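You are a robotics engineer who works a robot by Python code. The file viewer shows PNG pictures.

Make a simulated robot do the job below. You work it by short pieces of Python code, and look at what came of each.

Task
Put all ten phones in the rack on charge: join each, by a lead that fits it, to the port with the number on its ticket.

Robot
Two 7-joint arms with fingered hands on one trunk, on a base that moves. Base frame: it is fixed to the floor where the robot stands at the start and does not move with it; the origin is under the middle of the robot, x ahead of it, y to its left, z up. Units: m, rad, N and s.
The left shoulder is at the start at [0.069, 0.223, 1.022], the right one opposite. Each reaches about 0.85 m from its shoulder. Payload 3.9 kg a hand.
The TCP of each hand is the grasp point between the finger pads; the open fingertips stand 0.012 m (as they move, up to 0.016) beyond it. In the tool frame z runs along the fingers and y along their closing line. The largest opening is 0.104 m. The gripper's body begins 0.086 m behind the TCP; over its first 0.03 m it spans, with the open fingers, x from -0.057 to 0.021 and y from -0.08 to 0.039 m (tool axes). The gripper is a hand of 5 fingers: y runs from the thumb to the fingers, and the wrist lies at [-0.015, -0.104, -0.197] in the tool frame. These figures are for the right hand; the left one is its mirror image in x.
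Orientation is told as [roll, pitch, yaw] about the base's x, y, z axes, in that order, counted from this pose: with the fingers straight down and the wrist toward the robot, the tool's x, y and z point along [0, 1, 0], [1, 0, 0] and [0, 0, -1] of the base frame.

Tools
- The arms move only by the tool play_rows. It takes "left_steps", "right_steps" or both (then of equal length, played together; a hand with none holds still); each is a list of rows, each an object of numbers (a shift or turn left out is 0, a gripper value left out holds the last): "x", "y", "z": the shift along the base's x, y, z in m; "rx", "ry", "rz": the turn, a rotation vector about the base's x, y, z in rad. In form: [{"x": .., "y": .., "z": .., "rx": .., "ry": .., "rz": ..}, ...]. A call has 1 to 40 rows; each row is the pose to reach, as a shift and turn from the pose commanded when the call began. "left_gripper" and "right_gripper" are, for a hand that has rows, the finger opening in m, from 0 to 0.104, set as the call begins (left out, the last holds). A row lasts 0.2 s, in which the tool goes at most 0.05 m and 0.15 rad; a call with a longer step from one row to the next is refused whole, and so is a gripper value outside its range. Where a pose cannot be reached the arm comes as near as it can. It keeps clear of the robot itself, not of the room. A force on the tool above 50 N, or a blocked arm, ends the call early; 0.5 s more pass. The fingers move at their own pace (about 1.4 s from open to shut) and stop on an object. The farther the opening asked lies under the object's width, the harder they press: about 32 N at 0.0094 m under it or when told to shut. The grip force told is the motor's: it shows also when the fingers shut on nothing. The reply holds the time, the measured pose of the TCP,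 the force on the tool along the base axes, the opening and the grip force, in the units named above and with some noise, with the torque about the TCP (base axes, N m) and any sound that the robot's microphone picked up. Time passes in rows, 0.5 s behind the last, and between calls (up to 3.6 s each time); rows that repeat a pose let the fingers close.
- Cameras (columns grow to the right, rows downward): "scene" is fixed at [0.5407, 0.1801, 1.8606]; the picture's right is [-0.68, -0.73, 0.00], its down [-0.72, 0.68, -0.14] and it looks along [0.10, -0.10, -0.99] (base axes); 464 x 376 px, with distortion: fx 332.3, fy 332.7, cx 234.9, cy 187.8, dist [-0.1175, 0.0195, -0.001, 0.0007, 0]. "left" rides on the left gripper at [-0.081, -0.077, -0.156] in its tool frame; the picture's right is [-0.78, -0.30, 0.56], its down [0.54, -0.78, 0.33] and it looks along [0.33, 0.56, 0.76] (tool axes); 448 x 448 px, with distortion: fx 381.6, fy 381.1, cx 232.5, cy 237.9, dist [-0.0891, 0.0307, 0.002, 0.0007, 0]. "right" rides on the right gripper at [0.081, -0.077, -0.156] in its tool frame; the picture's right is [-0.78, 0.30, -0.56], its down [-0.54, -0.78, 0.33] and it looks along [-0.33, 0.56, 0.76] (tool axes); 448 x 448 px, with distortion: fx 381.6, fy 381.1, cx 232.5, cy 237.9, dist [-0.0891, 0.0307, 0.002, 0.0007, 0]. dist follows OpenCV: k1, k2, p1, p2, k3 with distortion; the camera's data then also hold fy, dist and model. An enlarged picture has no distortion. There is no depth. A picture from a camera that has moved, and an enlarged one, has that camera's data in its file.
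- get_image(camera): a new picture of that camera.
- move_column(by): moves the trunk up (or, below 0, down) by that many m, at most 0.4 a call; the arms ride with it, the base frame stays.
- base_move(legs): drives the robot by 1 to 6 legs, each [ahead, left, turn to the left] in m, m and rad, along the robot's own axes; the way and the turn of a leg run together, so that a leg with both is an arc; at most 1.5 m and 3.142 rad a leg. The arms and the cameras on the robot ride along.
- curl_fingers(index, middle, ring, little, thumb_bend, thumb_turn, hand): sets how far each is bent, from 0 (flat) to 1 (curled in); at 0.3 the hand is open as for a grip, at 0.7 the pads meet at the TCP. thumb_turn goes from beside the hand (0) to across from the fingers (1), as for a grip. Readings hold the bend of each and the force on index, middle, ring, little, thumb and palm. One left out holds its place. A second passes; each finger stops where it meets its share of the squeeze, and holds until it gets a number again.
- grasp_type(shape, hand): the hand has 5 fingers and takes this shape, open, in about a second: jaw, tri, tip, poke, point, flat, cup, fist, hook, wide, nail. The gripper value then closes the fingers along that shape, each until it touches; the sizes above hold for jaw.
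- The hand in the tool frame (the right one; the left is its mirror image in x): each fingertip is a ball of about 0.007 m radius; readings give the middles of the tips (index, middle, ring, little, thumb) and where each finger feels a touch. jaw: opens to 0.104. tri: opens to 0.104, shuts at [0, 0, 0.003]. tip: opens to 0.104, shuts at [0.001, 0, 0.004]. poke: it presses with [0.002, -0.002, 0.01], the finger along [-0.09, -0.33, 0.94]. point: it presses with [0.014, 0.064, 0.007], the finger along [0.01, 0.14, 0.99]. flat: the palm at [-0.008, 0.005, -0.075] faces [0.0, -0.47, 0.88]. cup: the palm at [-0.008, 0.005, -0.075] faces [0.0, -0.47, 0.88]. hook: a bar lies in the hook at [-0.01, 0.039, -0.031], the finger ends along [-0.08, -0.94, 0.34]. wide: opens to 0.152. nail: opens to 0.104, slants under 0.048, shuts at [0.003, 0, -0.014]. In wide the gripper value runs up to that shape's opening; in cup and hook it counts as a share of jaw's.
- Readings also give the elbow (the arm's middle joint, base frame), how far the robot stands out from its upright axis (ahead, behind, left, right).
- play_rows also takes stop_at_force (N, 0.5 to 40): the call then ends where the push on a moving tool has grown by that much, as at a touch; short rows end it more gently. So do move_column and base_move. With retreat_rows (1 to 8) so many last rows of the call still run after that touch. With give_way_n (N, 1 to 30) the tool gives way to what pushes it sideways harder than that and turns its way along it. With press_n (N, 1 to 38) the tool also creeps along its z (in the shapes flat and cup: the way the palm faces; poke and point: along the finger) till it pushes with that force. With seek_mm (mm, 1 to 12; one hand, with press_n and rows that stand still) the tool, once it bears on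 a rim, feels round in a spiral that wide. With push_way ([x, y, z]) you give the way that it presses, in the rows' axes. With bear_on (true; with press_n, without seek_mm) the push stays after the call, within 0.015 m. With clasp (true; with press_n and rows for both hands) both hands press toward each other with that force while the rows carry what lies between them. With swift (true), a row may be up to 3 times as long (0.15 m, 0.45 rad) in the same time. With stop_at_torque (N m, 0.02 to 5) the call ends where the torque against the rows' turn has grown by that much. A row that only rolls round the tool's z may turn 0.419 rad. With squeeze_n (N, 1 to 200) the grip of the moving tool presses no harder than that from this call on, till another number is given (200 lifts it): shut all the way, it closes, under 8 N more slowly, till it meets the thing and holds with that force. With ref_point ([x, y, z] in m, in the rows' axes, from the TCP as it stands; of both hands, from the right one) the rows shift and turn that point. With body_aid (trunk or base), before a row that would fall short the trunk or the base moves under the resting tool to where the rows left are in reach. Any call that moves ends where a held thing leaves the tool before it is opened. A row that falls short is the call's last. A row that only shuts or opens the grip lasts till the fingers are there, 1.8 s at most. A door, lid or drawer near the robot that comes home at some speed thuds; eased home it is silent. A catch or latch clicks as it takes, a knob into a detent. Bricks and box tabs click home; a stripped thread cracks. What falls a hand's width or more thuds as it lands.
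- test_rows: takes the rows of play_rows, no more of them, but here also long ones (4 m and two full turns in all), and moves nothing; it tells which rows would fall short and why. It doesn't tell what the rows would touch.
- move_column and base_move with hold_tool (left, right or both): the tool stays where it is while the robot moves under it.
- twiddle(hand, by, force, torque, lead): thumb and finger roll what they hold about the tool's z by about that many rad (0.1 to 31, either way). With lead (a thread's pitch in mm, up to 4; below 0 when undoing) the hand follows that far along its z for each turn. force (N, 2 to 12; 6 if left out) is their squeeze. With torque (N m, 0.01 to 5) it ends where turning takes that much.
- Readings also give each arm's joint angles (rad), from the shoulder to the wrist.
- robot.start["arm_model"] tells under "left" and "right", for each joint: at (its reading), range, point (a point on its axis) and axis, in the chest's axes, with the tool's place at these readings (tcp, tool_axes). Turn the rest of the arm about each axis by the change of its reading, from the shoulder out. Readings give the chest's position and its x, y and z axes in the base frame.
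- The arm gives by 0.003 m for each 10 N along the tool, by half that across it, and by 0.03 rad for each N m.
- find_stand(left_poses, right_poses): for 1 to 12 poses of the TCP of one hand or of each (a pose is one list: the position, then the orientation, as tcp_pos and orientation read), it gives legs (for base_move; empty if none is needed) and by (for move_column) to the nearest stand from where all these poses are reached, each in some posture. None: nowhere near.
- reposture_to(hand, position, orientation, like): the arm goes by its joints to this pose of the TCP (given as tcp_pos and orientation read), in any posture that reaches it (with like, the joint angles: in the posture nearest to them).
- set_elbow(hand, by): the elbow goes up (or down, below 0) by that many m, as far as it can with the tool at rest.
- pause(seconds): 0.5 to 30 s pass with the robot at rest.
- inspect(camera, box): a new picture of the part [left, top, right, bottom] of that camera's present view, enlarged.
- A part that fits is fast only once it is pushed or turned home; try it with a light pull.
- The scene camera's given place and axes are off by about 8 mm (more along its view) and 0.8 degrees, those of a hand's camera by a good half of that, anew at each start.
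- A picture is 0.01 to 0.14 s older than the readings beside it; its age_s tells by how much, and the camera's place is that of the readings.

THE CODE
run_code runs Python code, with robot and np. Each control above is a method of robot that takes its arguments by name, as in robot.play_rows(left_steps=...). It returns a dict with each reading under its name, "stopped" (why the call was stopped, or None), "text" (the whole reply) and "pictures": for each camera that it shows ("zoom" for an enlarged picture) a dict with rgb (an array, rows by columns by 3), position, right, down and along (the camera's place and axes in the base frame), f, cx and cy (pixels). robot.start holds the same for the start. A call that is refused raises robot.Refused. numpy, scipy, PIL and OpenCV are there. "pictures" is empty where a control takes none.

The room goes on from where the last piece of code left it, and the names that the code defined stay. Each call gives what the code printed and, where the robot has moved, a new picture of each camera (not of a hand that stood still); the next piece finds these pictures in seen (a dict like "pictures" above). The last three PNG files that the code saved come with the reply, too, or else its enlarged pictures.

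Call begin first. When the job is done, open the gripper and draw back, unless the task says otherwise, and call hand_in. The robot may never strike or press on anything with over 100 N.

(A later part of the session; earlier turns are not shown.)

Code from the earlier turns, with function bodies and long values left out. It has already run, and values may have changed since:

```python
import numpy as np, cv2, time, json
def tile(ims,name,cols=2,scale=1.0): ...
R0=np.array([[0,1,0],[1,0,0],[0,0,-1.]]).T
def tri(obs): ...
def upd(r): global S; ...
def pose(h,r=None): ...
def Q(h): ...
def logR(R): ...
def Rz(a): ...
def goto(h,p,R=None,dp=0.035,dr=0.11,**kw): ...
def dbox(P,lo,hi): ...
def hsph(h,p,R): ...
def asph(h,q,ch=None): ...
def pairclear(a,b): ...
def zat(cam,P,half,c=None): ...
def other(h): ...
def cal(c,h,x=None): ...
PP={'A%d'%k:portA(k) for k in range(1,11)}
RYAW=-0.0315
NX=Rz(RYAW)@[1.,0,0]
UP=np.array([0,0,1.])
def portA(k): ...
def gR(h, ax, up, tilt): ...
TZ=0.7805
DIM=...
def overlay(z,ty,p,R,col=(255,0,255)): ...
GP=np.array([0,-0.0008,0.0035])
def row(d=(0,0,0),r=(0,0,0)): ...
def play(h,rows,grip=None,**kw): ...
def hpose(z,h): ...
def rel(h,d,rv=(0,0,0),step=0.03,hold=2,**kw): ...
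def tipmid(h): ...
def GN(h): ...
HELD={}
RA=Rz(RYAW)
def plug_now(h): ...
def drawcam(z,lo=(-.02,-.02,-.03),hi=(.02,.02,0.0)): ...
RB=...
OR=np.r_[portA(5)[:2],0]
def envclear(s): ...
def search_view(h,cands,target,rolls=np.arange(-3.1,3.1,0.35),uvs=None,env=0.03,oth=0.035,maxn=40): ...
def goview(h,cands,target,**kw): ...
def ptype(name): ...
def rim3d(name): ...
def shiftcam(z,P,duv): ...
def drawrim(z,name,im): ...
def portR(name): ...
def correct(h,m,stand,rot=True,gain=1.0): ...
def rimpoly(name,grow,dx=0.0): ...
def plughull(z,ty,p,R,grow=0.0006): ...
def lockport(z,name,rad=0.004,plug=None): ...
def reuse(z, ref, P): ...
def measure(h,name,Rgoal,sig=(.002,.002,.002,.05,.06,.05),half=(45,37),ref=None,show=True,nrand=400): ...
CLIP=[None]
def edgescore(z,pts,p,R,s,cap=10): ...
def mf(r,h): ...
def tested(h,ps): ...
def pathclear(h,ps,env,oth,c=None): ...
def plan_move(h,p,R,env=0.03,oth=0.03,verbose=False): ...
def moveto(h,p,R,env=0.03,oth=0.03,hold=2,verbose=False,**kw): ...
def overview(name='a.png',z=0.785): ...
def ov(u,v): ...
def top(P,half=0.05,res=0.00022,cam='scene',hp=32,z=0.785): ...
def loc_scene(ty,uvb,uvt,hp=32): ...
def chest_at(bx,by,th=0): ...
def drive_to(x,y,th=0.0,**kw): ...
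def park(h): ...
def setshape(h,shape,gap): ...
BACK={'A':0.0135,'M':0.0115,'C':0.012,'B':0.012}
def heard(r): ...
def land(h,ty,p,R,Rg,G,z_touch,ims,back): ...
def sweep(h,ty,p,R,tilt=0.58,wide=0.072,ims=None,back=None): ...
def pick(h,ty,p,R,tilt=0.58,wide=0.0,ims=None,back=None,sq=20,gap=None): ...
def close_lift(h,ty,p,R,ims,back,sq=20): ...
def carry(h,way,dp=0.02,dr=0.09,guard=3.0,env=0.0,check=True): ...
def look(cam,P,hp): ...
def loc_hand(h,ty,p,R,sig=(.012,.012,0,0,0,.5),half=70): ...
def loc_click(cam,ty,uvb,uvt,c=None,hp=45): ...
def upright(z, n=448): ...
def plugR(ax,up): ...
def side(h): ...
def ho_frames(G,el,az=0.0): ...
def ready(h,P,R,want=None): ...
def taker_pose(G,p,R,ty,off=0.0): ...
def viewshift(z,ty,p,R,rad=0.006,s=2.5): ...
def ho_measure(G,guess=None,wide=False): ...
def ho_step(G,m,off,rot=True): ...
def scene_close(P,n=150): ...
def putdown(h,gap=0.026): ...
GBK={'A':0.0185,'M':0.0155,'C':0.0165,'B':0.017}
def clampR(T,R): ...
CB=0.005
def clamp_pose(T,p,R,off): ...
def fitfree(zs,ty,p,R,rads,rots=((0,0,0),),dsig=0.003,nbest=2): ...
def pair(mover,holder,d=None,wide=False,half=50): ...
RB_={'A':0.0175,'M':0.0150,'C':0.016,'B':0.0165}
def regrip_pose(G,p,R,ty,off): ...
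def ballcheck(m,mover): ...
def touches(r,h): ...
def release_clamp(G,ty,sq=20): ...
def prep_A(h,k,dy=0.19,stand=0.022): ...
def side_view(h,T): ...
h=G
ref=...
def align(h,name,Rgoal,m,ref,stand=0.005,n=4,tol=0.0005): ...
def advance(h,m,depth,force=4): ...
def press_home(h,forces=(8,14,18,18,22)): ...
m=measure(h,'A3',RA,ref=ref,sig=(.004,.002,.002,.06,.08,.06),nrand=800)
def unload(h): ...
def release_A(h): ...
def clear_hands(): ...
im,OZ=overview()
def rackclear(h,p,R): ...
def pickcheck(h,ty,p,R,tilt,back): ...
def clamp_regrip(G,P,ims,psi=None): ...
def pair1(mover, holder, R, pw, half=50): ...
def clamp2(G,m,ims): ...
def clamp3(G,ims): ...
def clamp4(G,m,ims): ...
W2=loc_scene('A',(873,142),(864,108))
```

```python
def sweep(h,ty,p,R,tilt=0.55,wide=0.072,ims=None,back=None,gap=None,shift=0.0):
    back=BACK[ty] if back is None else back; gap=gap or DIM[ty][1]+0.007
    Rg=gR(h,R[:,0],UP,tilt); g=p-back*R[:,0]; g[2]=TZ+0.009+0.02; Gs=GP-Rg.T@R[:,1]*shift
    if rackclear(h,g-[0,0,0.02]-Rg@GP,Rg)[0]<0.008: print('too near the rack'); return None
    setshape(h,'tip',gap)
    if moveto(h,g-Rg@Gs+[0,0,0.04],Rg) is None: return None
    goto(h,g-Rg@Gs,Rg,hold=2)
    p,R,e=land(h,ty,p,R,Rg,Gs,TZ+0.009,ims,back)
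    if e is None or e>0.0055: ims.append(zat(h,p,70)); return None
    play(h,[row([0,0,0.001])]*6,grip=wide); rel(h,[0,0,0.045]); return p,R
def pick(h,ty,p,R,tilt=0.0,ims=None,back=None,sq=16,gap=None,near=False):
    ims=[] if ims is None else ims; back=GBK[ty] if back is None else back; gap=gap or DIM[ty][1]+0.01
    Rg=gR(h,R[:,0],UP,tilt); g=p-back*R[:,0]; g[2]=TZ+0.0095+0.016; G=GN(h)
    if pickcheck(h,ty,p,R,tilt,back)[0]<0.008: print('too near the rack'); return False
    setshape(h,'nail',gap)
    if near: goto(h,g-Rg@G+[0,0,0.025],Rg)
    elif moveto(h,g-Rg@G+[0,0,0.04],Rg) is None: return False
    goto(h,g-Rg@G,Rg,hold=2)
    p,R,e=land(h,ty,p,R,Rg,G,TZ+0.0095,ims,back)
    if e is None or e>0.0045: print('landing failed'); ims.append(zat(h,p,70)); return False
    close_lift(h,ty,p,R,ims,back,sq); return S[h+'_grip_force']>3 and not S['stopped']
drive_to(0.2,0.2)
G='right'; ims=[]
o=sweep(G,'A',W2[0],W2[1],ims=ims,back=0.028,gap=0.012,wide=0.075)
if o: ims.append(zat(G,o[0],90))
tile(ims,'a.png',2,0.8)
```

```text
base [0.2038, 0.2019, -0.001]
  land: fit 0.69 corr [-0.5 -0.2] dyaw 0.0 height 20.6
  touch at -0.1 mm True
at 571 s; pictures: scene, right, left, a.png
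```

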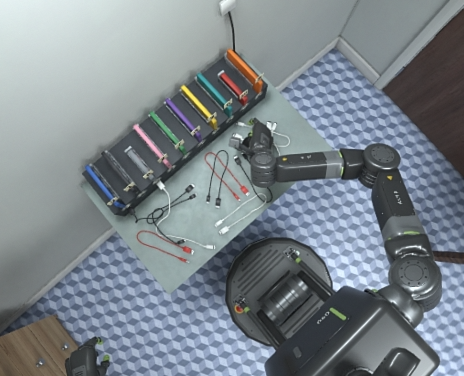

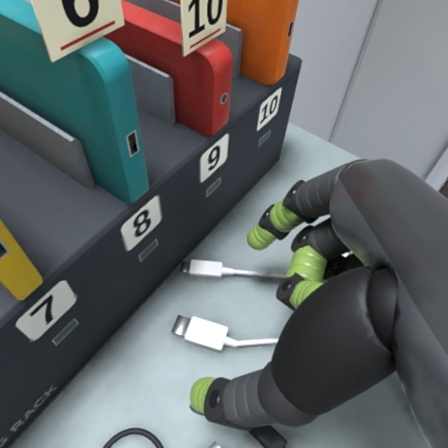

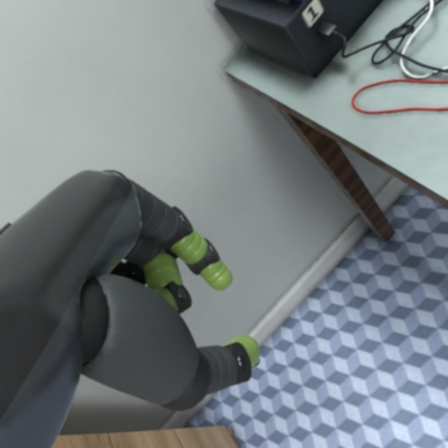

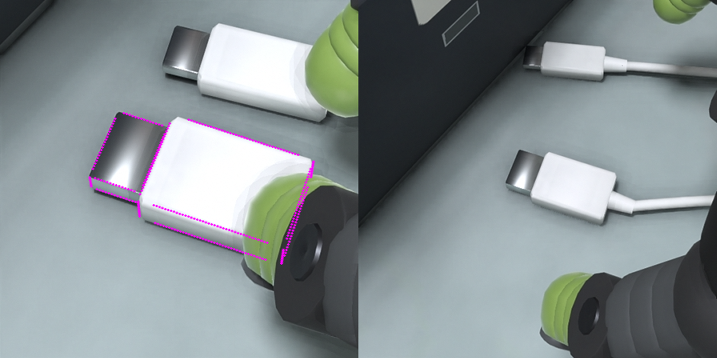

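```python
ims=[]; ok=pick(G,'A',*o,tilt=0.3,ims=ims,near=True); print(ok)
if ok: ok=clamp_regrip(G,[0.68,-0.02,0.92],ims); print(ok)
tile(ims,'a.png',4,0.6)
```

```text
land: fit 0.64 corr [1.5 3.1] dyaw 0.5 height 13.4
  touch at -1.2 mm True
  gap 0.0114 -> 0.0099 grip 15.6 [14.8, 0.0, 0.1, 0.0, 14.9, 0.0]
  in hand [ 0.6 -0.3  0.2] [ 1.7 -2.6  0.9] fit 0.63
True
carry err 0.0000 m 0.39 env 0.017 arm 0.147 body 0.219 oth 0.506 n 17 q [ 0.98  1.13 -1.12  2.01  0.88 -0.96  1.05]
  F [-0.5  0.3 -0.3] gap 0.0098 grip 16.2 [ 1.038  1.136 -1.192  2.012  0.881 -0.937  1.075] []
  fit 0.55 views differ [ 1.5 -1.   0.2] rot [-0.7  4.4 -0.8] left tips in plug frame [27.5  1.7  2. ]
  own view 0.51 left tips [-4.1  2.1  0.6]
  clamp 8.3 0.0028 (array([-0.0004,  0.0036,  0.0035]), array([-0.0004, -0.0038,  0.0024])) [-0.1 -0.2 -0.2]
  fit 0.45 views differ [-2.  -1.  -1.5] rot [-4.3  1.9  0.1] right tips in plug frame [-24.1  -2.6  21. ]
  fit 0.50 views differ [-1.4 -0.7 -0.1] rot [-0.3  0.   0.2] right tips in plug frame [-17.8   1.5   0.8]
  regrip 9.9 0.0116 (array([0.0014, 0.0072, 0.0044]), array([-0.0004, -0.0091,  0.0033])) [0.4 0.  0. ]
  grip 19.7 0.0101 [[0.0011, 0.0063, 0.0034], None, None, None, [-0.0002, -0.0092, 0.0032]]
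  fit 0.54 views differ [-1.9 -0.9  2.4] rot [0.9 1.1 1.8] left tips in plug frame [45.3 -1.9 -0.3]
  in hand [ 1.4 -1.6 -1.9] [0.9 1.1 1.8]
True
at 623 s; pictures: scene, right, left, a.png
```

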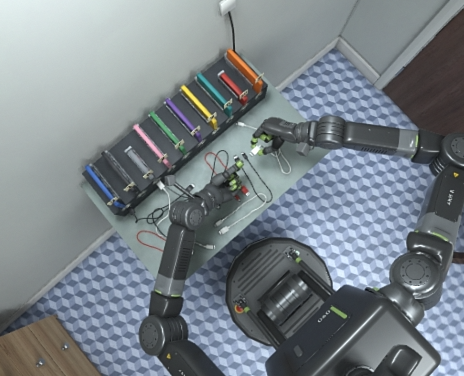

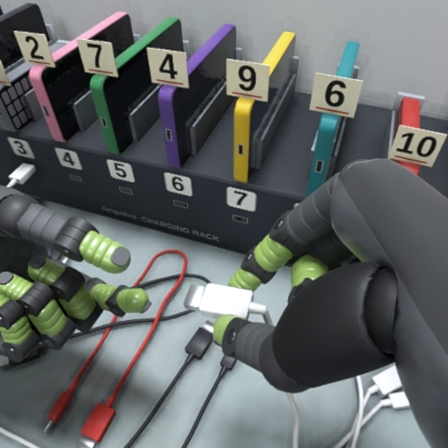

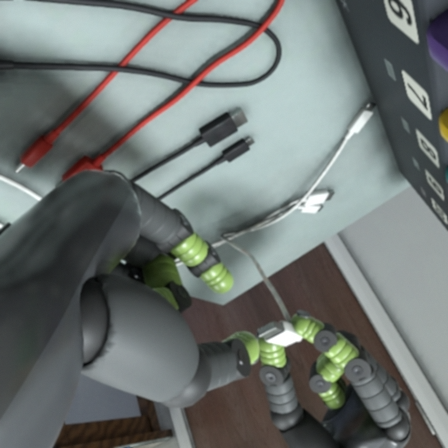

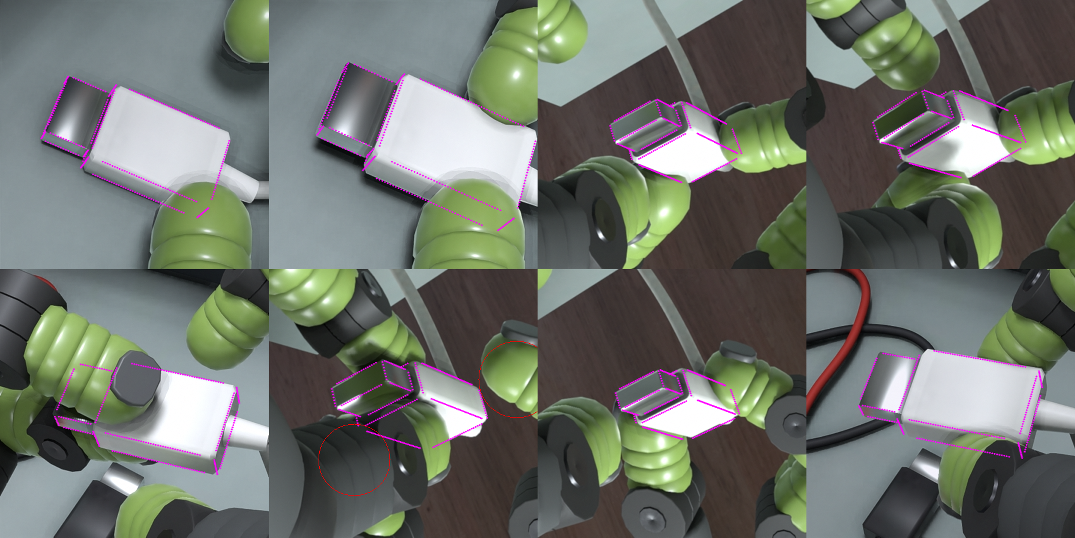

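```python
T_='left'; goto(T_,pose(T_)[0]+[-0.06,0.16,0.05])
Rf=Rz(np.pi/2); carry(G,[([0.68,-0.06,1.0],Rf),([0.69,-0.06,1.08],Rf)]); a=upright(look(T_,[0.68,-0.1,0.88],170))
carry(G,[([0.69,-0.05,1.17],Rf)]); b=upright(look(T_,[0.68,-0.1,0.88],170))
tile([a,b],'a.png')
```

```text
carry err 0.0000 m 0.60 env 0.084 arm 0.256 body 0.289 oth 0.242 n 10 q [ 1.11  1.33 -0.91  1.84  1.78 -0.84  0.68]
  F [ 0.  -0.1  0.2] gap 0.0094 grip 19.9 [ 1.138  1.347 -0.953  1.845  1.803 -0.819  0.663] []
carry err 0.0000 m 0.67 env 0.167 arm 0.336 body 0.313 oth 0.307 n 5 q [ 1.33  1.25 -0.86  1.8   1.77 -1.08  0.81]
  F [-0.1  0.1 -0.2] gap 0.0093 grip 20.1 [ 1.335  1.255 -0.86   1.791  1.782 -1.089  0.794] []
at 636 s; pictures: scene, right, left, a.png
```

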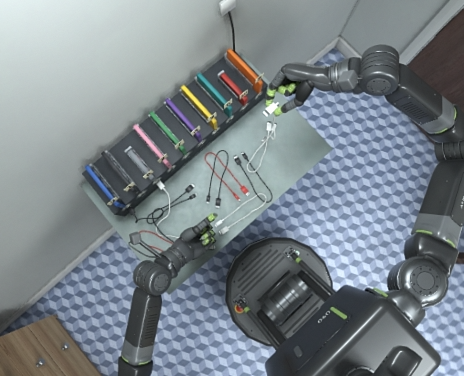

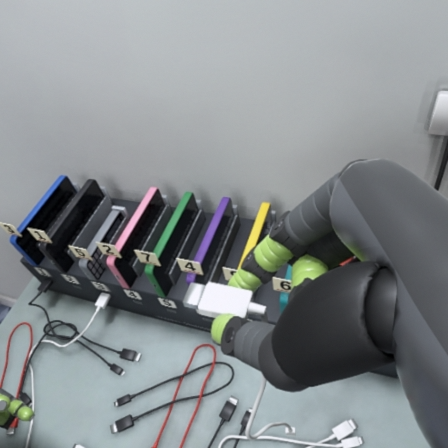

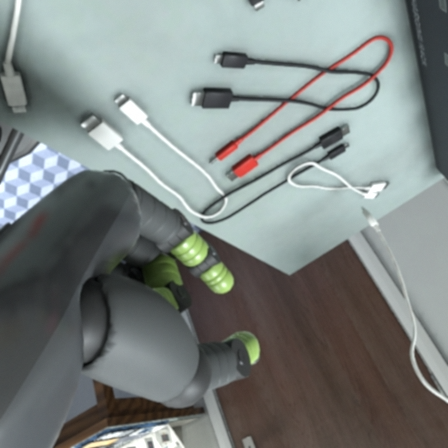

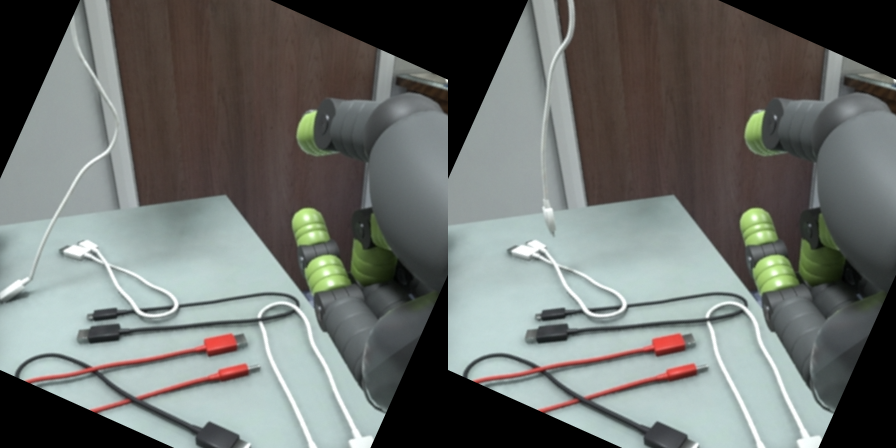

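```python
carry(G,[([0.66,-0.03,1.18],Rz(0.7))],guard=None)
drive_to(0.2,0.5); upd(robot.pause(seconds=4))
carry(G,[([0.65,0.28,1.16],Rz(0.7))],guard=None); upd(robot.pause(seconds=4))
carry(G,[([0.655,0.28,1.11],Rz(0.7)),([0.69,0.29,1.04],Rz(0.5))],guard=None,dp=0.008)
def insert(h,name,Rgoal,ims,force=4,forces=(8,14,18,18,22),half=(55,37)):
    CLIP[0]=None; ty=HELD[h]['ty']; l=DIM[ty][3]
    m=measure(h,name,Rgoal,sig=(.003,.003,.004,.08,.1,.08),half=half,nrand=1500,show=False); ref=m['zb']; ims+=m['ims']; INS.update(ref=ref,m=m)
    if m['sc']<0.28 or m['sa']<0.5 or m['sb']<0.5: print('poor first view'); return False
    correct(h,m,0.005)
    return insert2(h,name,Rgoal,ims,force,forces)
INS={}
def insert2(h,name,Rgoal,ims,force=4,forces=(8,14,18,18,22),tries=4):
    ref=INS['ref']; ty=HELD[h]['ty']; l=DIM[ty][3]
    for t in range(tries):
        CLIP[0]=None
        for i in range(3):
            m=measure(h,name,Rgoal,ref=ref,sig=(.002,.002,.002,.035,.04,.035),show=False); INS['m']=m
            if m['sc']<0.25 or m['sb']<0.5: ims+=m['ims']; print('poor view'); return False
            if np.abs(m['e'][1:]).max()<0.0011 and np.abs(m['ang']).max()<3.5 and m['e'][0]>-0.008: break
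            correct(h,m,0.005,rot=np.abs(m['ang']).max()>2.5,gain=0.75)
        else: m=measure(h,name,Rgoal,ref=ref,sig=(.002,.002,.002,.035,.04,.035),show=False)
        HELD[h].update(pt=m['pt'],Rt=m['Rt']); pre=m
        r=advance(h,m,l*0.8,force); snd=heard(r); CLIP[0]=PP[name]
        m=measure(h,name,Rgoal,ref=ref,sig=(.002,.002,.002,.035,.06,.035),show=False); INS['m']=m
        if m['e'][0]>0.0013 or snd: break
        if t==tries-1: ims+=pre['ims']+m['ims']; print('not in'); return False
        rel(h,-0.006*NX,step=0.003,hold=2)
    ims+=pre['ims']
    if not snd: snd=press_home(h,forces)
    m=measure(h,name,Rgoal,ref=ref,sig=(.004,.002,.002,.05,.07,.05),nrand=800,show=False); ims+=[m['za']['rgb'],m['zb']['rgb']]; INS['m']=m
    return bool(snd)
ims=[]; ok=prep_A(G,2)
if ok: ok=insert(G,'A2',RA,ims); print(ok); tile(ims,'a.png',3,0.7)
```

```text
carry err 0.0002 m 0.14 env 0.234 arm 0.382 body 0.138 oth 0.291 n 10 q [ 1.63  1.15 -1.07  2.37  1.01 -1.68  2.22]
  F [-0.  -0.3 -0.5] gap 0.0097 grip 19.9 [ 1.539  1.134 -0.956  2.37   1.    -1.714  2.19 ] []
base [0.1987, 0.5018, -0.006]
carry err 0.0000 m 0.08 env 0.271 arm 0.382 body 0.123 oth 0.271 n 2 q [ 1.67  1.15 -1.17  2.43  0.98 -1.66  2.3 ]
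  F [-0.2  0.2 -0.1] gap 0.0098 grip 19.9 [ 1.497  1.129 -0.977  2.426  0.948 -1.717  2.248] []
carry err 0.0028 m 0.05 env 0.171 arm 0.317 body 0.125 oth 0.196 n 17 q [ 1.38  0.96 -1.38  2.36  0.51 -1.77  2.59]
  F [-0.1  0.1 -0.2] gap 0.01 grip 19.7 [ 1.241  0.942 -1.225  2.36   0.471 -1.808  2.512] []
carry err 0.0080 m 0.05 env 0.052 arm 0.096 body 0.013 oth 0.292 n 15 q [ 0.44 -0.08 -0.36  1.44 -0.84 -1.5   2.17]
UNSAFE
at 659 s; pictures: scene, right, left
```

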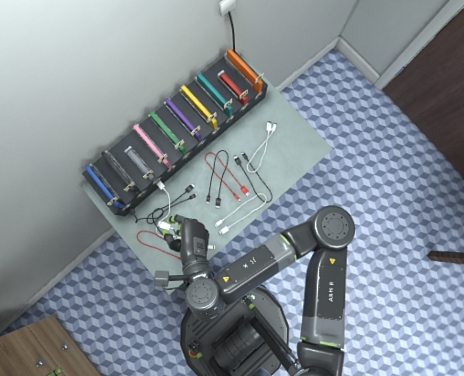

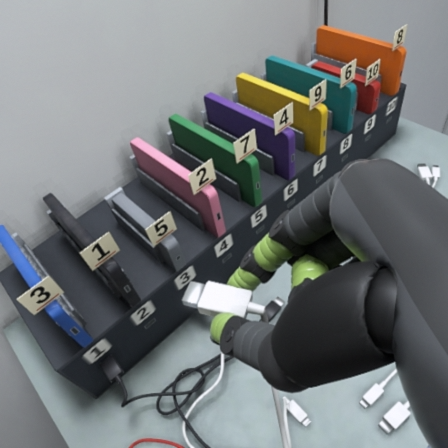

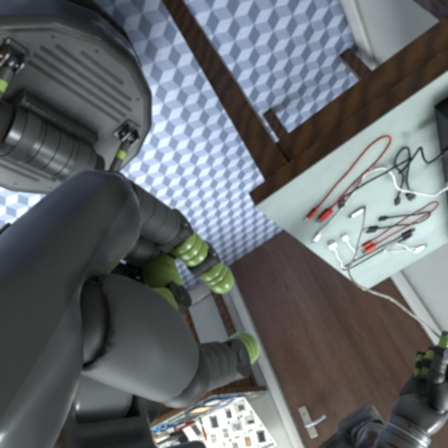

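```python
def prep_A(h,k,dy=0.2,stand=0.022):
    o=other(h); T=portA(k); s=side(h)
    bx,by,t=S['robot x, y, heading']
    if pairclear(asph(o,Q(o)),asph(h,Q(h)))<0.2 and moveto(o,[0.60,by-s*0.25,1.02],pose(o)[1]) is None: return False
    if abs(by-(T[1]-s*dy))>0.05:
        if drive_to(0.2,T[1]-s*dy,hold_tool=h) is None: return False
    p0,Rp=plug_now(h); psi=np.arctan2(Rp[1,0],Rp[0,0]); l=DIM[HELD[h]['ty']][3]
    way=[(T-0.085*NX+[0,0,0.035],Rz(RYAW+np.clip(psi,-0.5,0.5))),(T-(l+stand+0.015)*NX+[0,0,0.003],RA),(T-(l+stand)*NX,RA)]
    if carry(h,way,guard=None,env=0.008) is None: return False
    return side_view(h,T)
ims=[]; ok=prep_A(G,2)
if ok: ok=insert(G,'A2',RA,ims); print(ok); tile(ims,'a.png',3,0.7)
```

```text
carry err 0.0002 m 0.18 env 0.052 arm 0.098 body 0.062 oth 0.292 n 17 q [ 0.5   0.05 -0.53  1.44 -0.67 -1.6   2.28]
  F [ 0.3  0.2 -0.3] gap 0.0097 grip 20.1 [ 0.757  0.314 -1.031  1.456 -0.211 -1.772  2.648] []
view left [0.742 0.683 0.93 ] -2.4 (375, 300) err 0.0000 m 0.58 env 0.047 arm 0.047 body 0.203 oth 0.102 n 10 q [ 0.71  0.58 -1.03  1.49  1.49 -0.59  2.15]
lock 0.79 0.82 [ 0.3  1.  -0.7] [-0.8  0.4 -0.7] fit 0.44 tip-port mm [-21.88   0.83   1.25] ang deg [-0.  -3.1 -2.8]
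lock 0.85 0.99 [ 0.2  2.3 -1.6] [-0.   0.2 -0.3] fit 0.39 tip-port mm [-5.61  1.24 -0.17] ang deg [-1.2  0.1  1.7]
lock 0.84 0.99 [-0.4  0.9 -0.8] [ 0.1  0.3 -0.4] fit 0.39 tip-port mm [-5.39 -0.77  0.62] ang deg [-1.5 -0.3  1.4]
  advance stopped in row 12 (r [-2.3  0.2 -0.9] []
lock 0.20 0.99 [0. 0. 0.] [ 0.4  0.3 -0.4] fit 0.37 tip-port mm [ 2.63 -2.39 -0.75] ang deg [-2.8  1.5  3.3]
  press 8 [-23.6 177.9 832.2] [-5.5 -0.4 -0.5] 0.0094 []
  press 14 [-18.7 176.1 831.4] [-10.3   0.2  -0.9] 0.0104 ['heard: snap']
lock 0.02 0.98 [0. 0. 0.] [-0.6 -0.2  0.3] fit 0.28 tip-port mm [ 8.59 -1.29 -0.81] ang deg [-1.3  2.6  1.2]
True
at 677 s; pictures: scene, right, left, a.png
```

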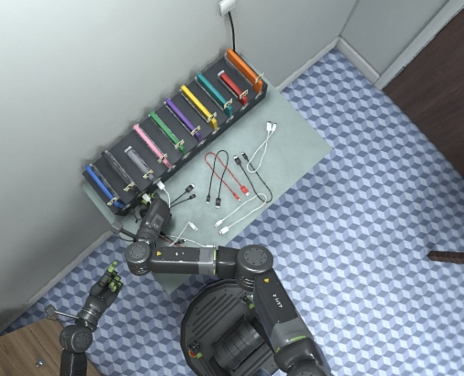

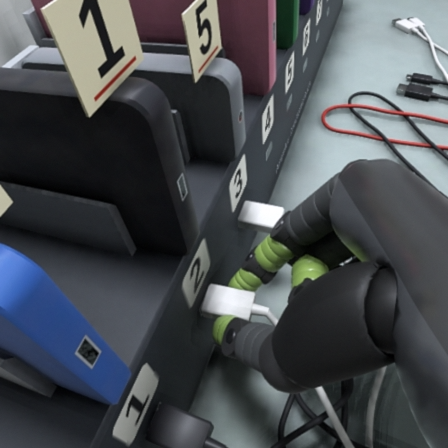

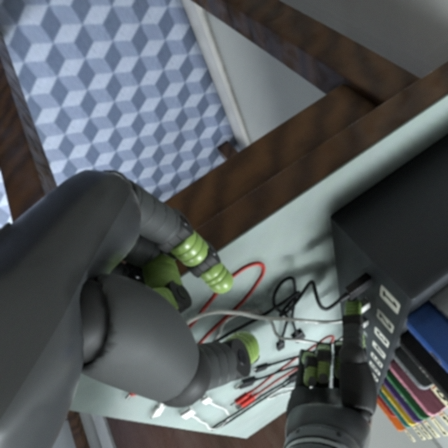

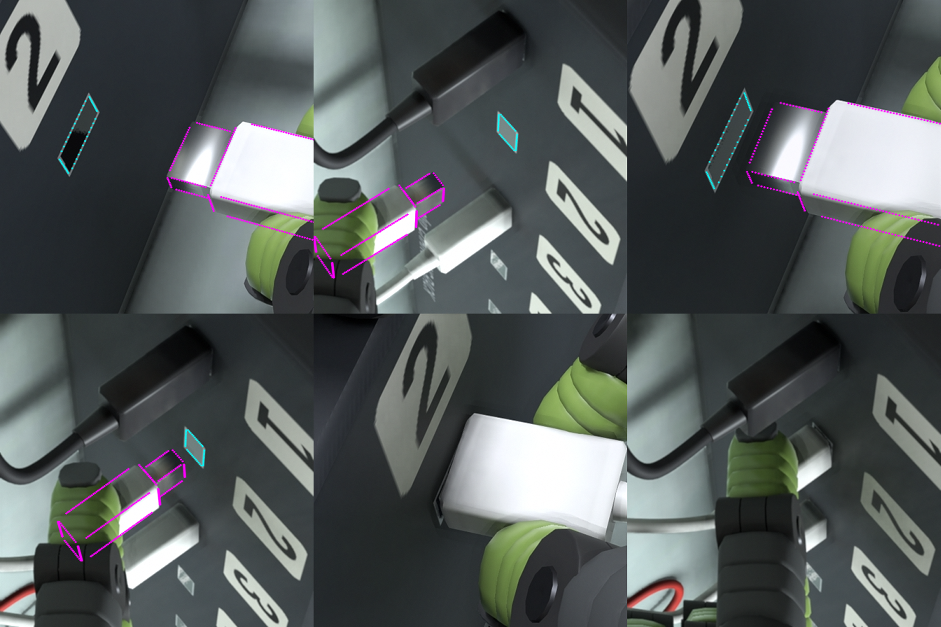

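```python
def finish_A(h,by=None):
    r=play(h,[row()]*6,press_n=13,push_way=[float(v) for v in NX]); print('  seat',mf(r,h).round(1),heard(r))
    release_A(h); rel(h,[-0.04,0,0.04]); clear_hands()
    if by is not None: drive_to(0.2,by)
    global OZ
    im,OZ=overview(); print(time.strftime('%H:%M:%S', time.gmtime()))
finish_A(G,0.1)
```

```text
seat [-12.2   1.2  -1.3] []
  released at [-2.   0.9 -1.9] []
parked True [ 0.93  1.83 -0.96  2.08  1.72 -0.8  -0.06] [ 0.75  1.86 -0.82  2.12  1.74 -0.75 -0.04]
base [0.1991, 0.0841, -0.007]
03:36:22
at 700 s; pictures: scene, right, left, a.png
```

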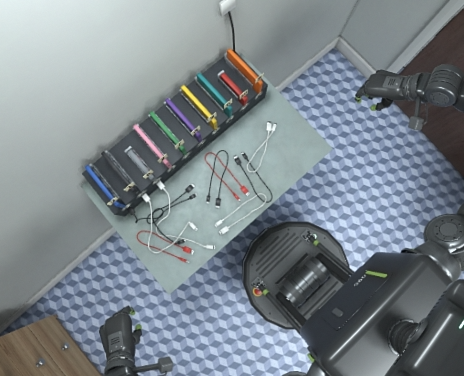

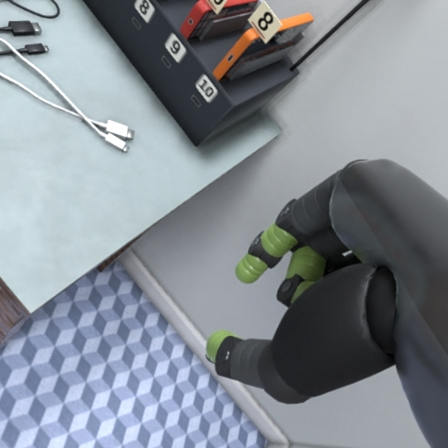

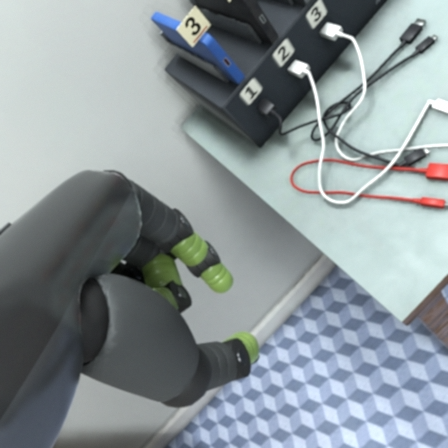

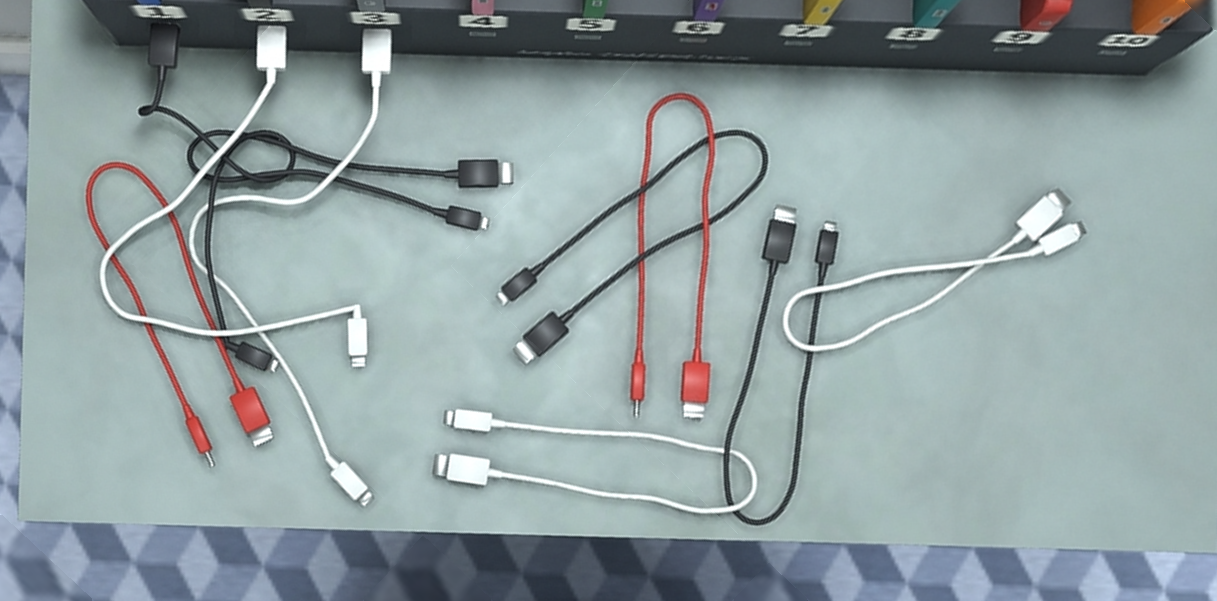

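```python
K2=loc_scene('A',(478,174),(513,174)); G='left'; ims=[]; ok=False
print(pickcheck(G,'A',K2[0],K2[1],0.0,GBK['A']))
o=sweep(G,'A',K2[0],K2[1],tilt=0.2,ims=ims,back=0.013,gap=0.021,wide=0.075)
if o: ok=pick(G,'A',*o,tilt=0.0,ims=ims,near=True); print(ok)
if ok:
    p0,Rp=plug_now(G); Rf=Rz(-np.pi/2)
    ok=carry(G,[(p0+[-0.01,-0.02,0.025],Rf),([0.71,0.05,0.84],Rf),([0.69,-0.02,0.88],Rf)]) is not None
ims.append(top(np.array([0.71,0.22,0.785]),half=0.13,res=0.0006,hp=65))
tile(ims,'a.png',4,0.7)
```

```text
A [0.7563 0.1713 0.7845] psi -88 fit 0.67
(0.0145, 1)
  land: fit 0.46 corr [ 0.9 -4.9] dyaw 1.5 height 19.3
  touch at -0.6 mm True
  land: fit 0.56 corr [-0.5 -2.6] dyaw -1.1 height 12.6
  touch at -0.0 mm True
  gap 0.0114 -> 0.0083 grip 15.5 [14.6, 0.1, 0.1, 0.0, 14.8, 0.1]
  in hand [-0.8 -1.2  1.1] [-1.   4.   3.8] fit 0.42
True
carry err 0.0000 m 0.50 env 0.018 arm 0.154 body 0.156 oth 0.216 n 13 q [ 1.03  0.1  -1.26  1.57  0.38 -1.49  1.24]
  F [-0.  -0.3 -0.4] gap 0.0083 grip 16.0 [ 0.988  0.093 -1.21   1.587  0.339 -1.517  1.204] []
at 733 s; pictures: scene, left, a.png
```

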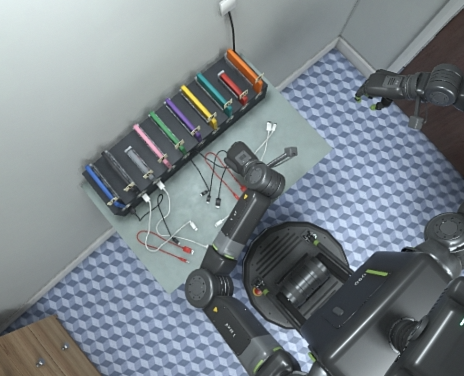

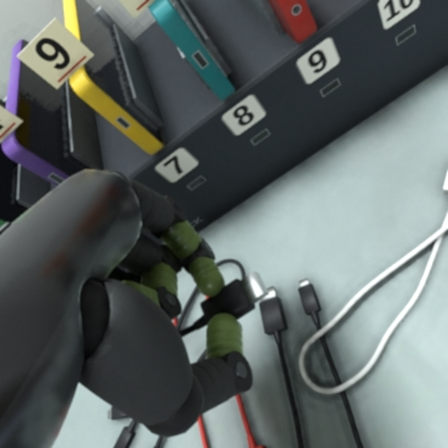

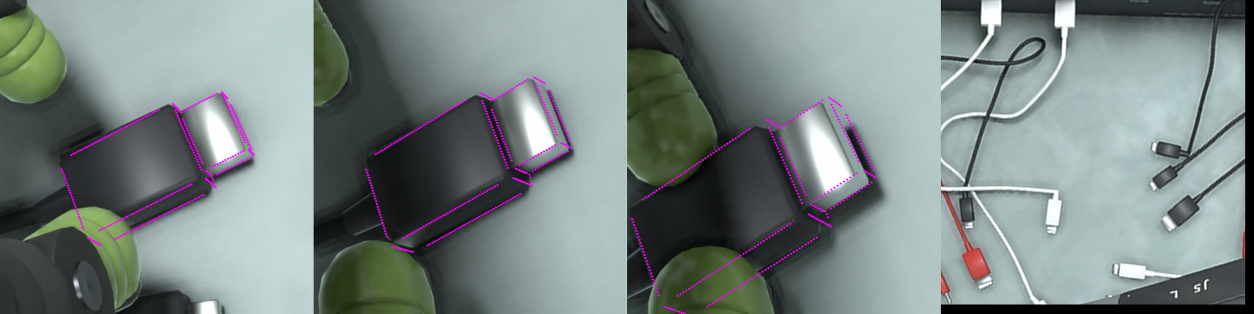

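```python
ims=[]; ok=clamp_regrip(G,[0.68,-0.02,0.92],ims); print(ok)
if ok:
    T_=other(G); goto(T_,pose(T_)[0]+[-0.06,-0.16,0.05])
    Rf=Rz(-np.pi/2); carry(G,[([0.69,0.04,1.05],Rf),([0.68,0.03,1.17],Rf)],guard=None); upd(robot.pause(seconds=2))
    ims.append(upright(look(T_,[0.68,0.05,0.88],170)))
tile(ims,'a.png',4,0.55)
```

```text
carry err 0.0000 m 0.42 env 0.068 arm 0.167 body 0.153 oth 0.214 n 5 q [ 1.09  0.11 -1.24  1.65  0.44 -1.59  1.25]
  F [-0.3  0.2 -0.4] gap 0.0086 grip 15.7 [ 1.044  0.08  -1.171  1.648  0.391 -1.623  1.196] []
  fit 0.47 views differ [-1.6  4.2  0.2] rot [ 1.7 -0.6 -1.8] right tips in plug frame [32.2  0.7  6.4]
  own view 0.46 right tips [-4.6 -1.1 -1.5]
  clamp 7.8 0.0039 (array([0.002 , 0.0025, 0.0036]), array([-0.0002, -0.0059,  0.003 ])) [-0.2  0.6  0.2]
  fit 0.47 views differ [-0.7 -0.1 -0.3] rot [ 1.2  1.3 -1.5] left tips in plug frame [-26.7   0.9  21.5]
  fit 0.54 views differ [-0.6  1.1  1.8] rot [ 1.6  0.5 -0.1] left tips in plug frame [-18.9  -0.6   0.5]
  regrip 9.5 0.0113 (array([-0.0011,  0.009 ,  0.0032]), array([-0.0007, -0.0086,  0.003 ])) [ 0.1 -0.1  0.2]
  grip 19.9 0.0107 [[-0.0021, 0.0082, 0.0036], None, None, None, [-0.0012, -0.0078, 0.0028]]
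  fit 0.59 views differ [-0.1 -0.2 -1.8] rot [ 0.6 -3.4 -4.5] right tips in plug frame [44.1  3.6 -3.1]
  in hand [-0.9 -1.8  1.4] [ 0.8 -3.4 -4.5]
True
carry err 0.0000 m 0.46 env 0.078 arm 0.125 body 0.148 oth 0.251 n 15 q [ 1.39  0.39 -0.84  1.92  0.98 -1.54  1.59]
  F [0.  0.1 0.1] gap 0.0097 grip 20.0 [ 1.25   0.229 -0.648  1.904  0.836 -1.712  1.454] []
at 776 s; pictures: scene, right, left, a.png
```

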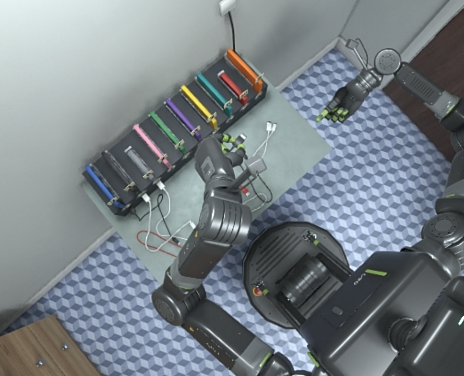

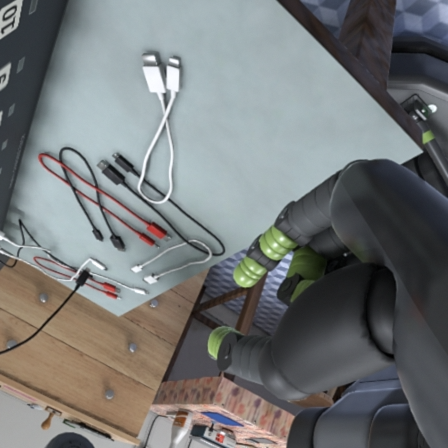

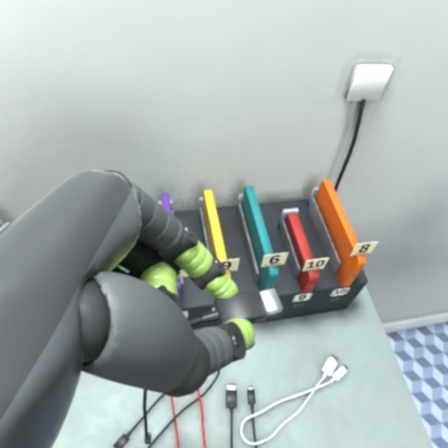

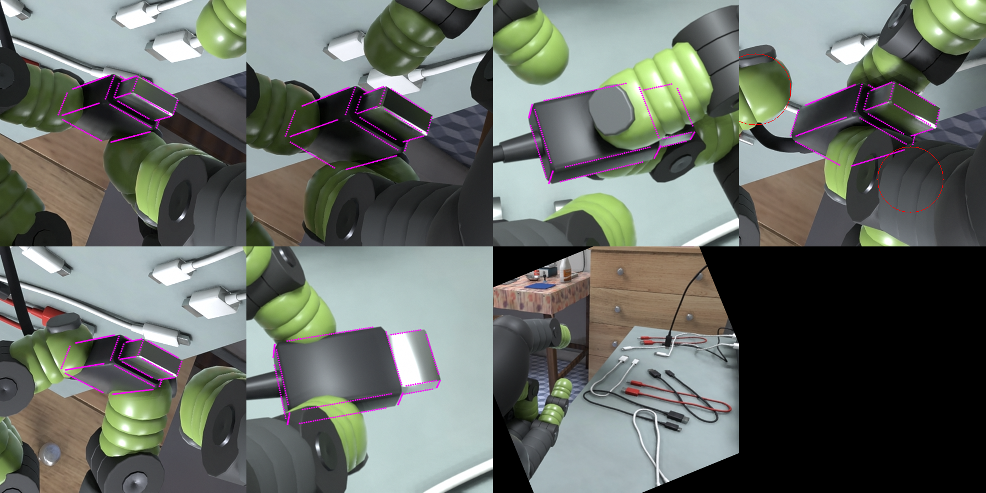

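```python
def lay(h,tipxy,psi,by,toward,z0=1.165,z1=1.10):
    Rf=Rz(psi); P=np.r_[np.array(tipxy)+0.05*Rf[:2,0],z0]; bx,b0,t=S['robot x, y, heading']
    if carry(h,[(P+[0,b0-by,0.01],Rf)],guard=None) is None: return False
    if drive_to(0.2,by) is None: return False
    if carry(h,[(P,Rf)],guard=None) is None: return False
    upd(robot.pause(seconds=5))
    return carry(h,[(np.r_[P[:2],z1],Rf),(np.r_[toward,1.02],Rz(np.clip(psi,-0.8,0.8)))],guard=None,dp=0.008) is not None
ims=[]; ok=lay(G,[0.595,-0.10],-1.2,-0.26,[0.68,-0.09])
if ok: ok=prep_A(G,8)
if ok: ok=insert(G,'A8',RA,ims); print(ok); tile(ims,'a.png',3,0.6)
```

```text
carry err 0.0002 m 0.14 env 0.237 arm 0.266 body 0.110 oth 0.357 n 10 q [ 1.58  0.98 -0.93  2.37  1.21 -1.58  2.01]
  F [-0.1  0.3 -0.2] gap 0.0097 grip 19.8 [ 1.401  0.88  -0.719  2.391  1.159 -1.74   1.969] []
base [0.2003, -0.2698, -0.001]
carry err 0.0000 m 0.12 env 0.273 arm 0.327 body 0.118 oth 0.492 n 1 q [ 1.39  0.97 -0.76  2.39  1.17 -1.64  1.95]
  F [-0.   0.4  0. ] gap 0.0092 grip 19.9 [ 1.347  0.937 -0.702  2.407  1.152 -1.691  1.939] []
carry err 0.0074 m 0.05 env 0.148 arm 0.284 body 0.114 oth 0.473 n 23 q [ 1.11  1.01 -1.09  2.36  0.56 -1.58  2.28]
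UNSAFE
at 788 s; pictures: scene, right, left
```

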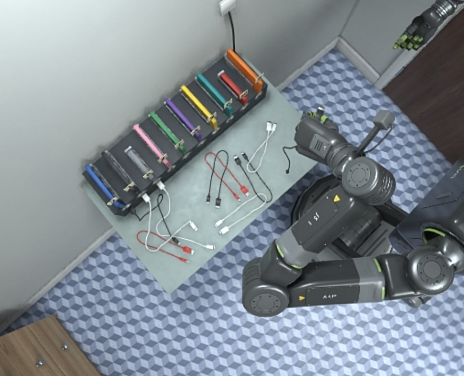

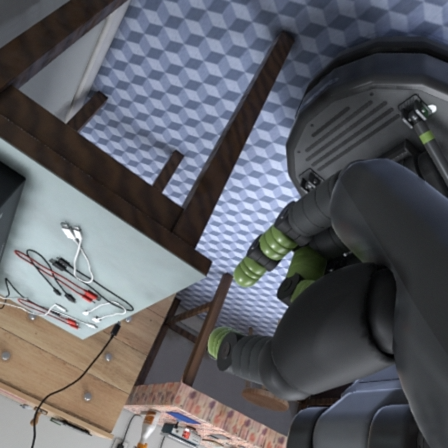

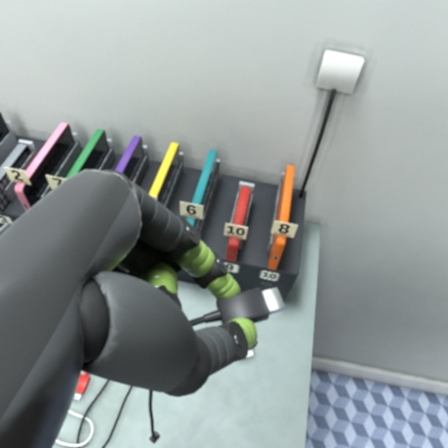

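```python
print(tri([(cal(seen['right'],'right'),(116,330)),(cal(seen['left'],'left'),(154,437)),(cal(seen['scene'],'scene'),(286,171))]),plug_now(G)[0])
def prep_A(h,k,dy=0.2,stand=0.022):
    o=other(h); T=portA(k); s=side(h)
    bx,by,t=S['robot x, y, heading']
    if pairclear(asph(o,Q(o)),asph(h,Q(h)))<0.2 and moveto(o,[0.60,by-s*0.25,1.02],pose(o)[1]) is None: return False
    if abs(by-(T[1]-s*dy))>0.05 or abs(bx-0.17)>0.04:
        if drive_to(0.17,T[1]-s*dy,hold_tool=h) is None: return False
    p0,Rp=plug_now(h); psi=np.arctan2(Rp[1,0],Rp[0,0]); l=DIM[HELD[h]['ty']][3]
    way=[(T-0.085*NX+[0,0,0.035],Rz(RYAW+np.clip(psi,-0.5,0.5))),(T-(l+stand+0.015)*NX+[0,0,0.003],RA),(T-(l+stand)*NX,RA)]
    if carry(h,way,guard=None,env=0.008) is None: return False
    return side_view(h,T)
def lay(h,tipxy,psi,by,toward,z0=1.165,z1=1.09):
    Rf=Rz(psi); P=np.r_[np.array(tipxy)+0.05*Rf[:2,0],z0]; bx,b0,t=S['robot x, y, heading']
    if carry(h,[(P+[bx-0.14,b0-by,0.01],Rf)],guard=None) is None: return False
    if drive_to(0.14,by) is None: return False
    if carry(h,[(P,Rf)],guard=None) is None: return False
    upd(robot.pause(seconds=5))
    return carry(h,[(np.r_[P[:2],z1],Rf),(np.r_[toward,1.01],Rz(np.clip(psi,-0.8,0.8)))],guard=None,dp=0.008) is not None
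drive_to(0.14,-0.26,hold_tool=G); p0,Rp=plug_now(G)
ims=[]; ok=carry(G,[(np.r_[p0[:2],1.09],Rp),([0.68,-0.10,1.01],Rz(-0.8))],guard=None,dp=0.008) is not None
if ok: ok=prep_A(G,8)
if ok: ok=insert(G,'A8',RA,ims); print(ok); tile(ims,'a.png',3,0.6)
```

```text
(array([ 0.5756, -0.0715,  0.8603]), [0.0023, 0.0017, 0.0036]) [ 0.6118 -0.1455  1.1633]
base [0.1417, -0.2584, -0.001]
carry err 0.0000 m 0.22 env 0.144 arm 0.277 body 0.154 oth 0.459 n 25 q [ 1.12  0.87 -1.09  2.15  0.51 -1.53  2.2 ]
  F [ 0.1 -0.2 -0.1] gap 0.0095 grip 19.5 [ 1.009  0.82  -0.956  2.149  0.469 -1.573  2.119] []
carry err 0.0000 m 0.35 env 0.049 arm 0.124 body 0.116 oth 0.372 n 15 q [ 0.71  0.14 -0.66  1.27 -0.39 -1.61  2.35]
  F [-0.   0.4 -0.1] gap 0.0094 grip 20.0 [ 0.892  0.307 -1.047  1.292 -0.026 -1.677  2.609] []
view right [ 0.696 -0.497  0.951] 2.5 (90, 300) err 0.0000 m 0.68 env 0.099 arm 0.155 body 0.215 oth 0.137 n 9 q [ 0.66  0.62 -0.82  1.55  1.44 -0.78  2.26]
lock 0.91 0.80 [ 0.  -1.3 -0.8] [ 0.5 -1.1 -1.7] fit 0.43 tip-port mm [-21.32   3.2   -1.9 ] ang deg [-3.2 -3.8  1.6]
lock 0.72 0.98 [ 0.3 -0.5 -0.3] [0.  0.2 0.3] fit 0.42 tip-port mm [-4.29 -1.3   1.06] ang deg [ 0.  -0.   0.9]
lock 0.71 0.99 [ 1.1 -1.1 -0.5] [0.  0.2 0.2] fit 0.42 tip-port mm [-4.72  0.03 -0.52] ang deg [-1.1 -0.   1.2]
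  advance stopped in row 11 (l [-1.5 -0.   0.3] []
lock 0.25 0.97 [0. 0. 0.] [0.1 0.1 0.2] fit 0.33 tip-port mm [ 3.58  0.9  -0.21] ang deg [-1.4 -1.5  0.6]
  press 8 [ -24.  -179.1  833.9] [-5.6 -0.4  0.1] 0.0094 []
  press 14 [ -18.6 -179.6  833.6] [-10.6  -0.5   0.4] 0.0096 ['heard: snap']
lock 0.08 0.93 [0. 0. 0.] [-0.3  0.3  0.4] fit 0.26 tip-port mm [11.2   1.93  0.  ] ang deg [-1.1 -3.7 -0.3]
True
at 811 s; pictures: scene, right, left, a.png
```

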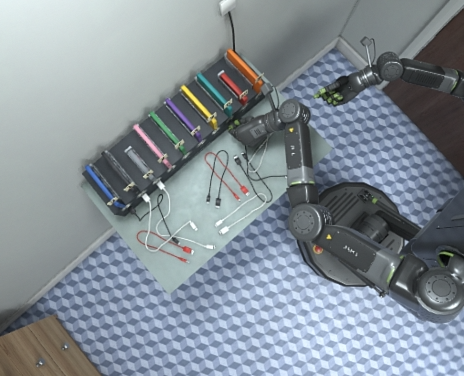

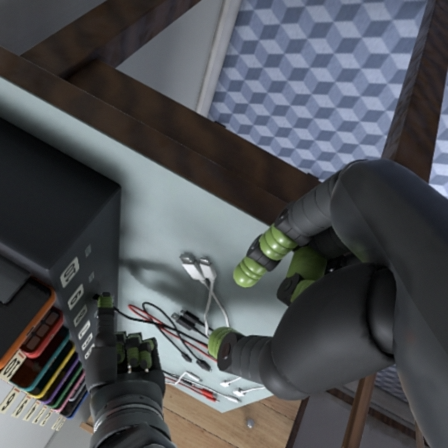

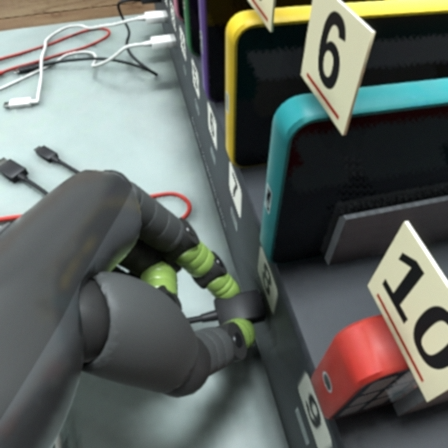

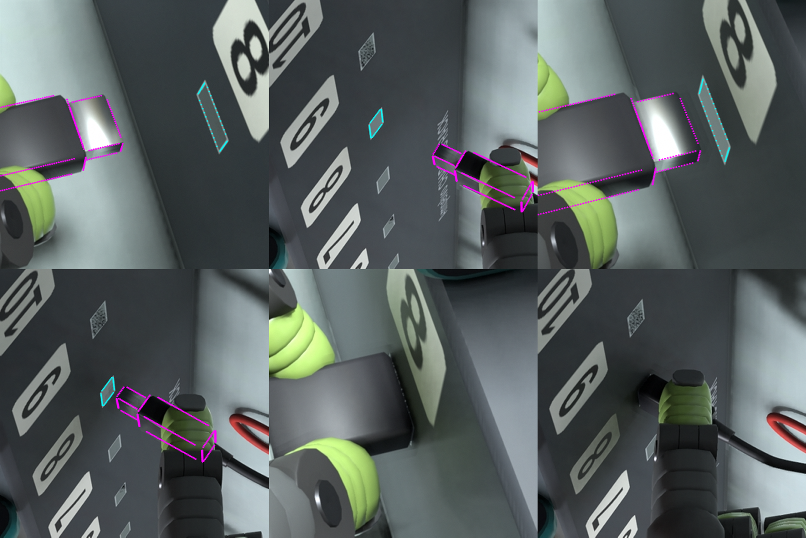

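```python
finish_A(G,-0.1)
```

```text
seat [-10.1  -1.1   0.5] []
  released at [-2.5 -1.2 -0.2] []
parked True [ 0.93  1.84 -0.99  2.1   1.71 -0.78 -0.06] [ 0.79  1.83 -0.87  2.1   1.72 -0.75 -0.04]
base [0.2027, -0.103, -0.009]
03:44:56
at 833 s; pictures: scene, right, left, a.png
```

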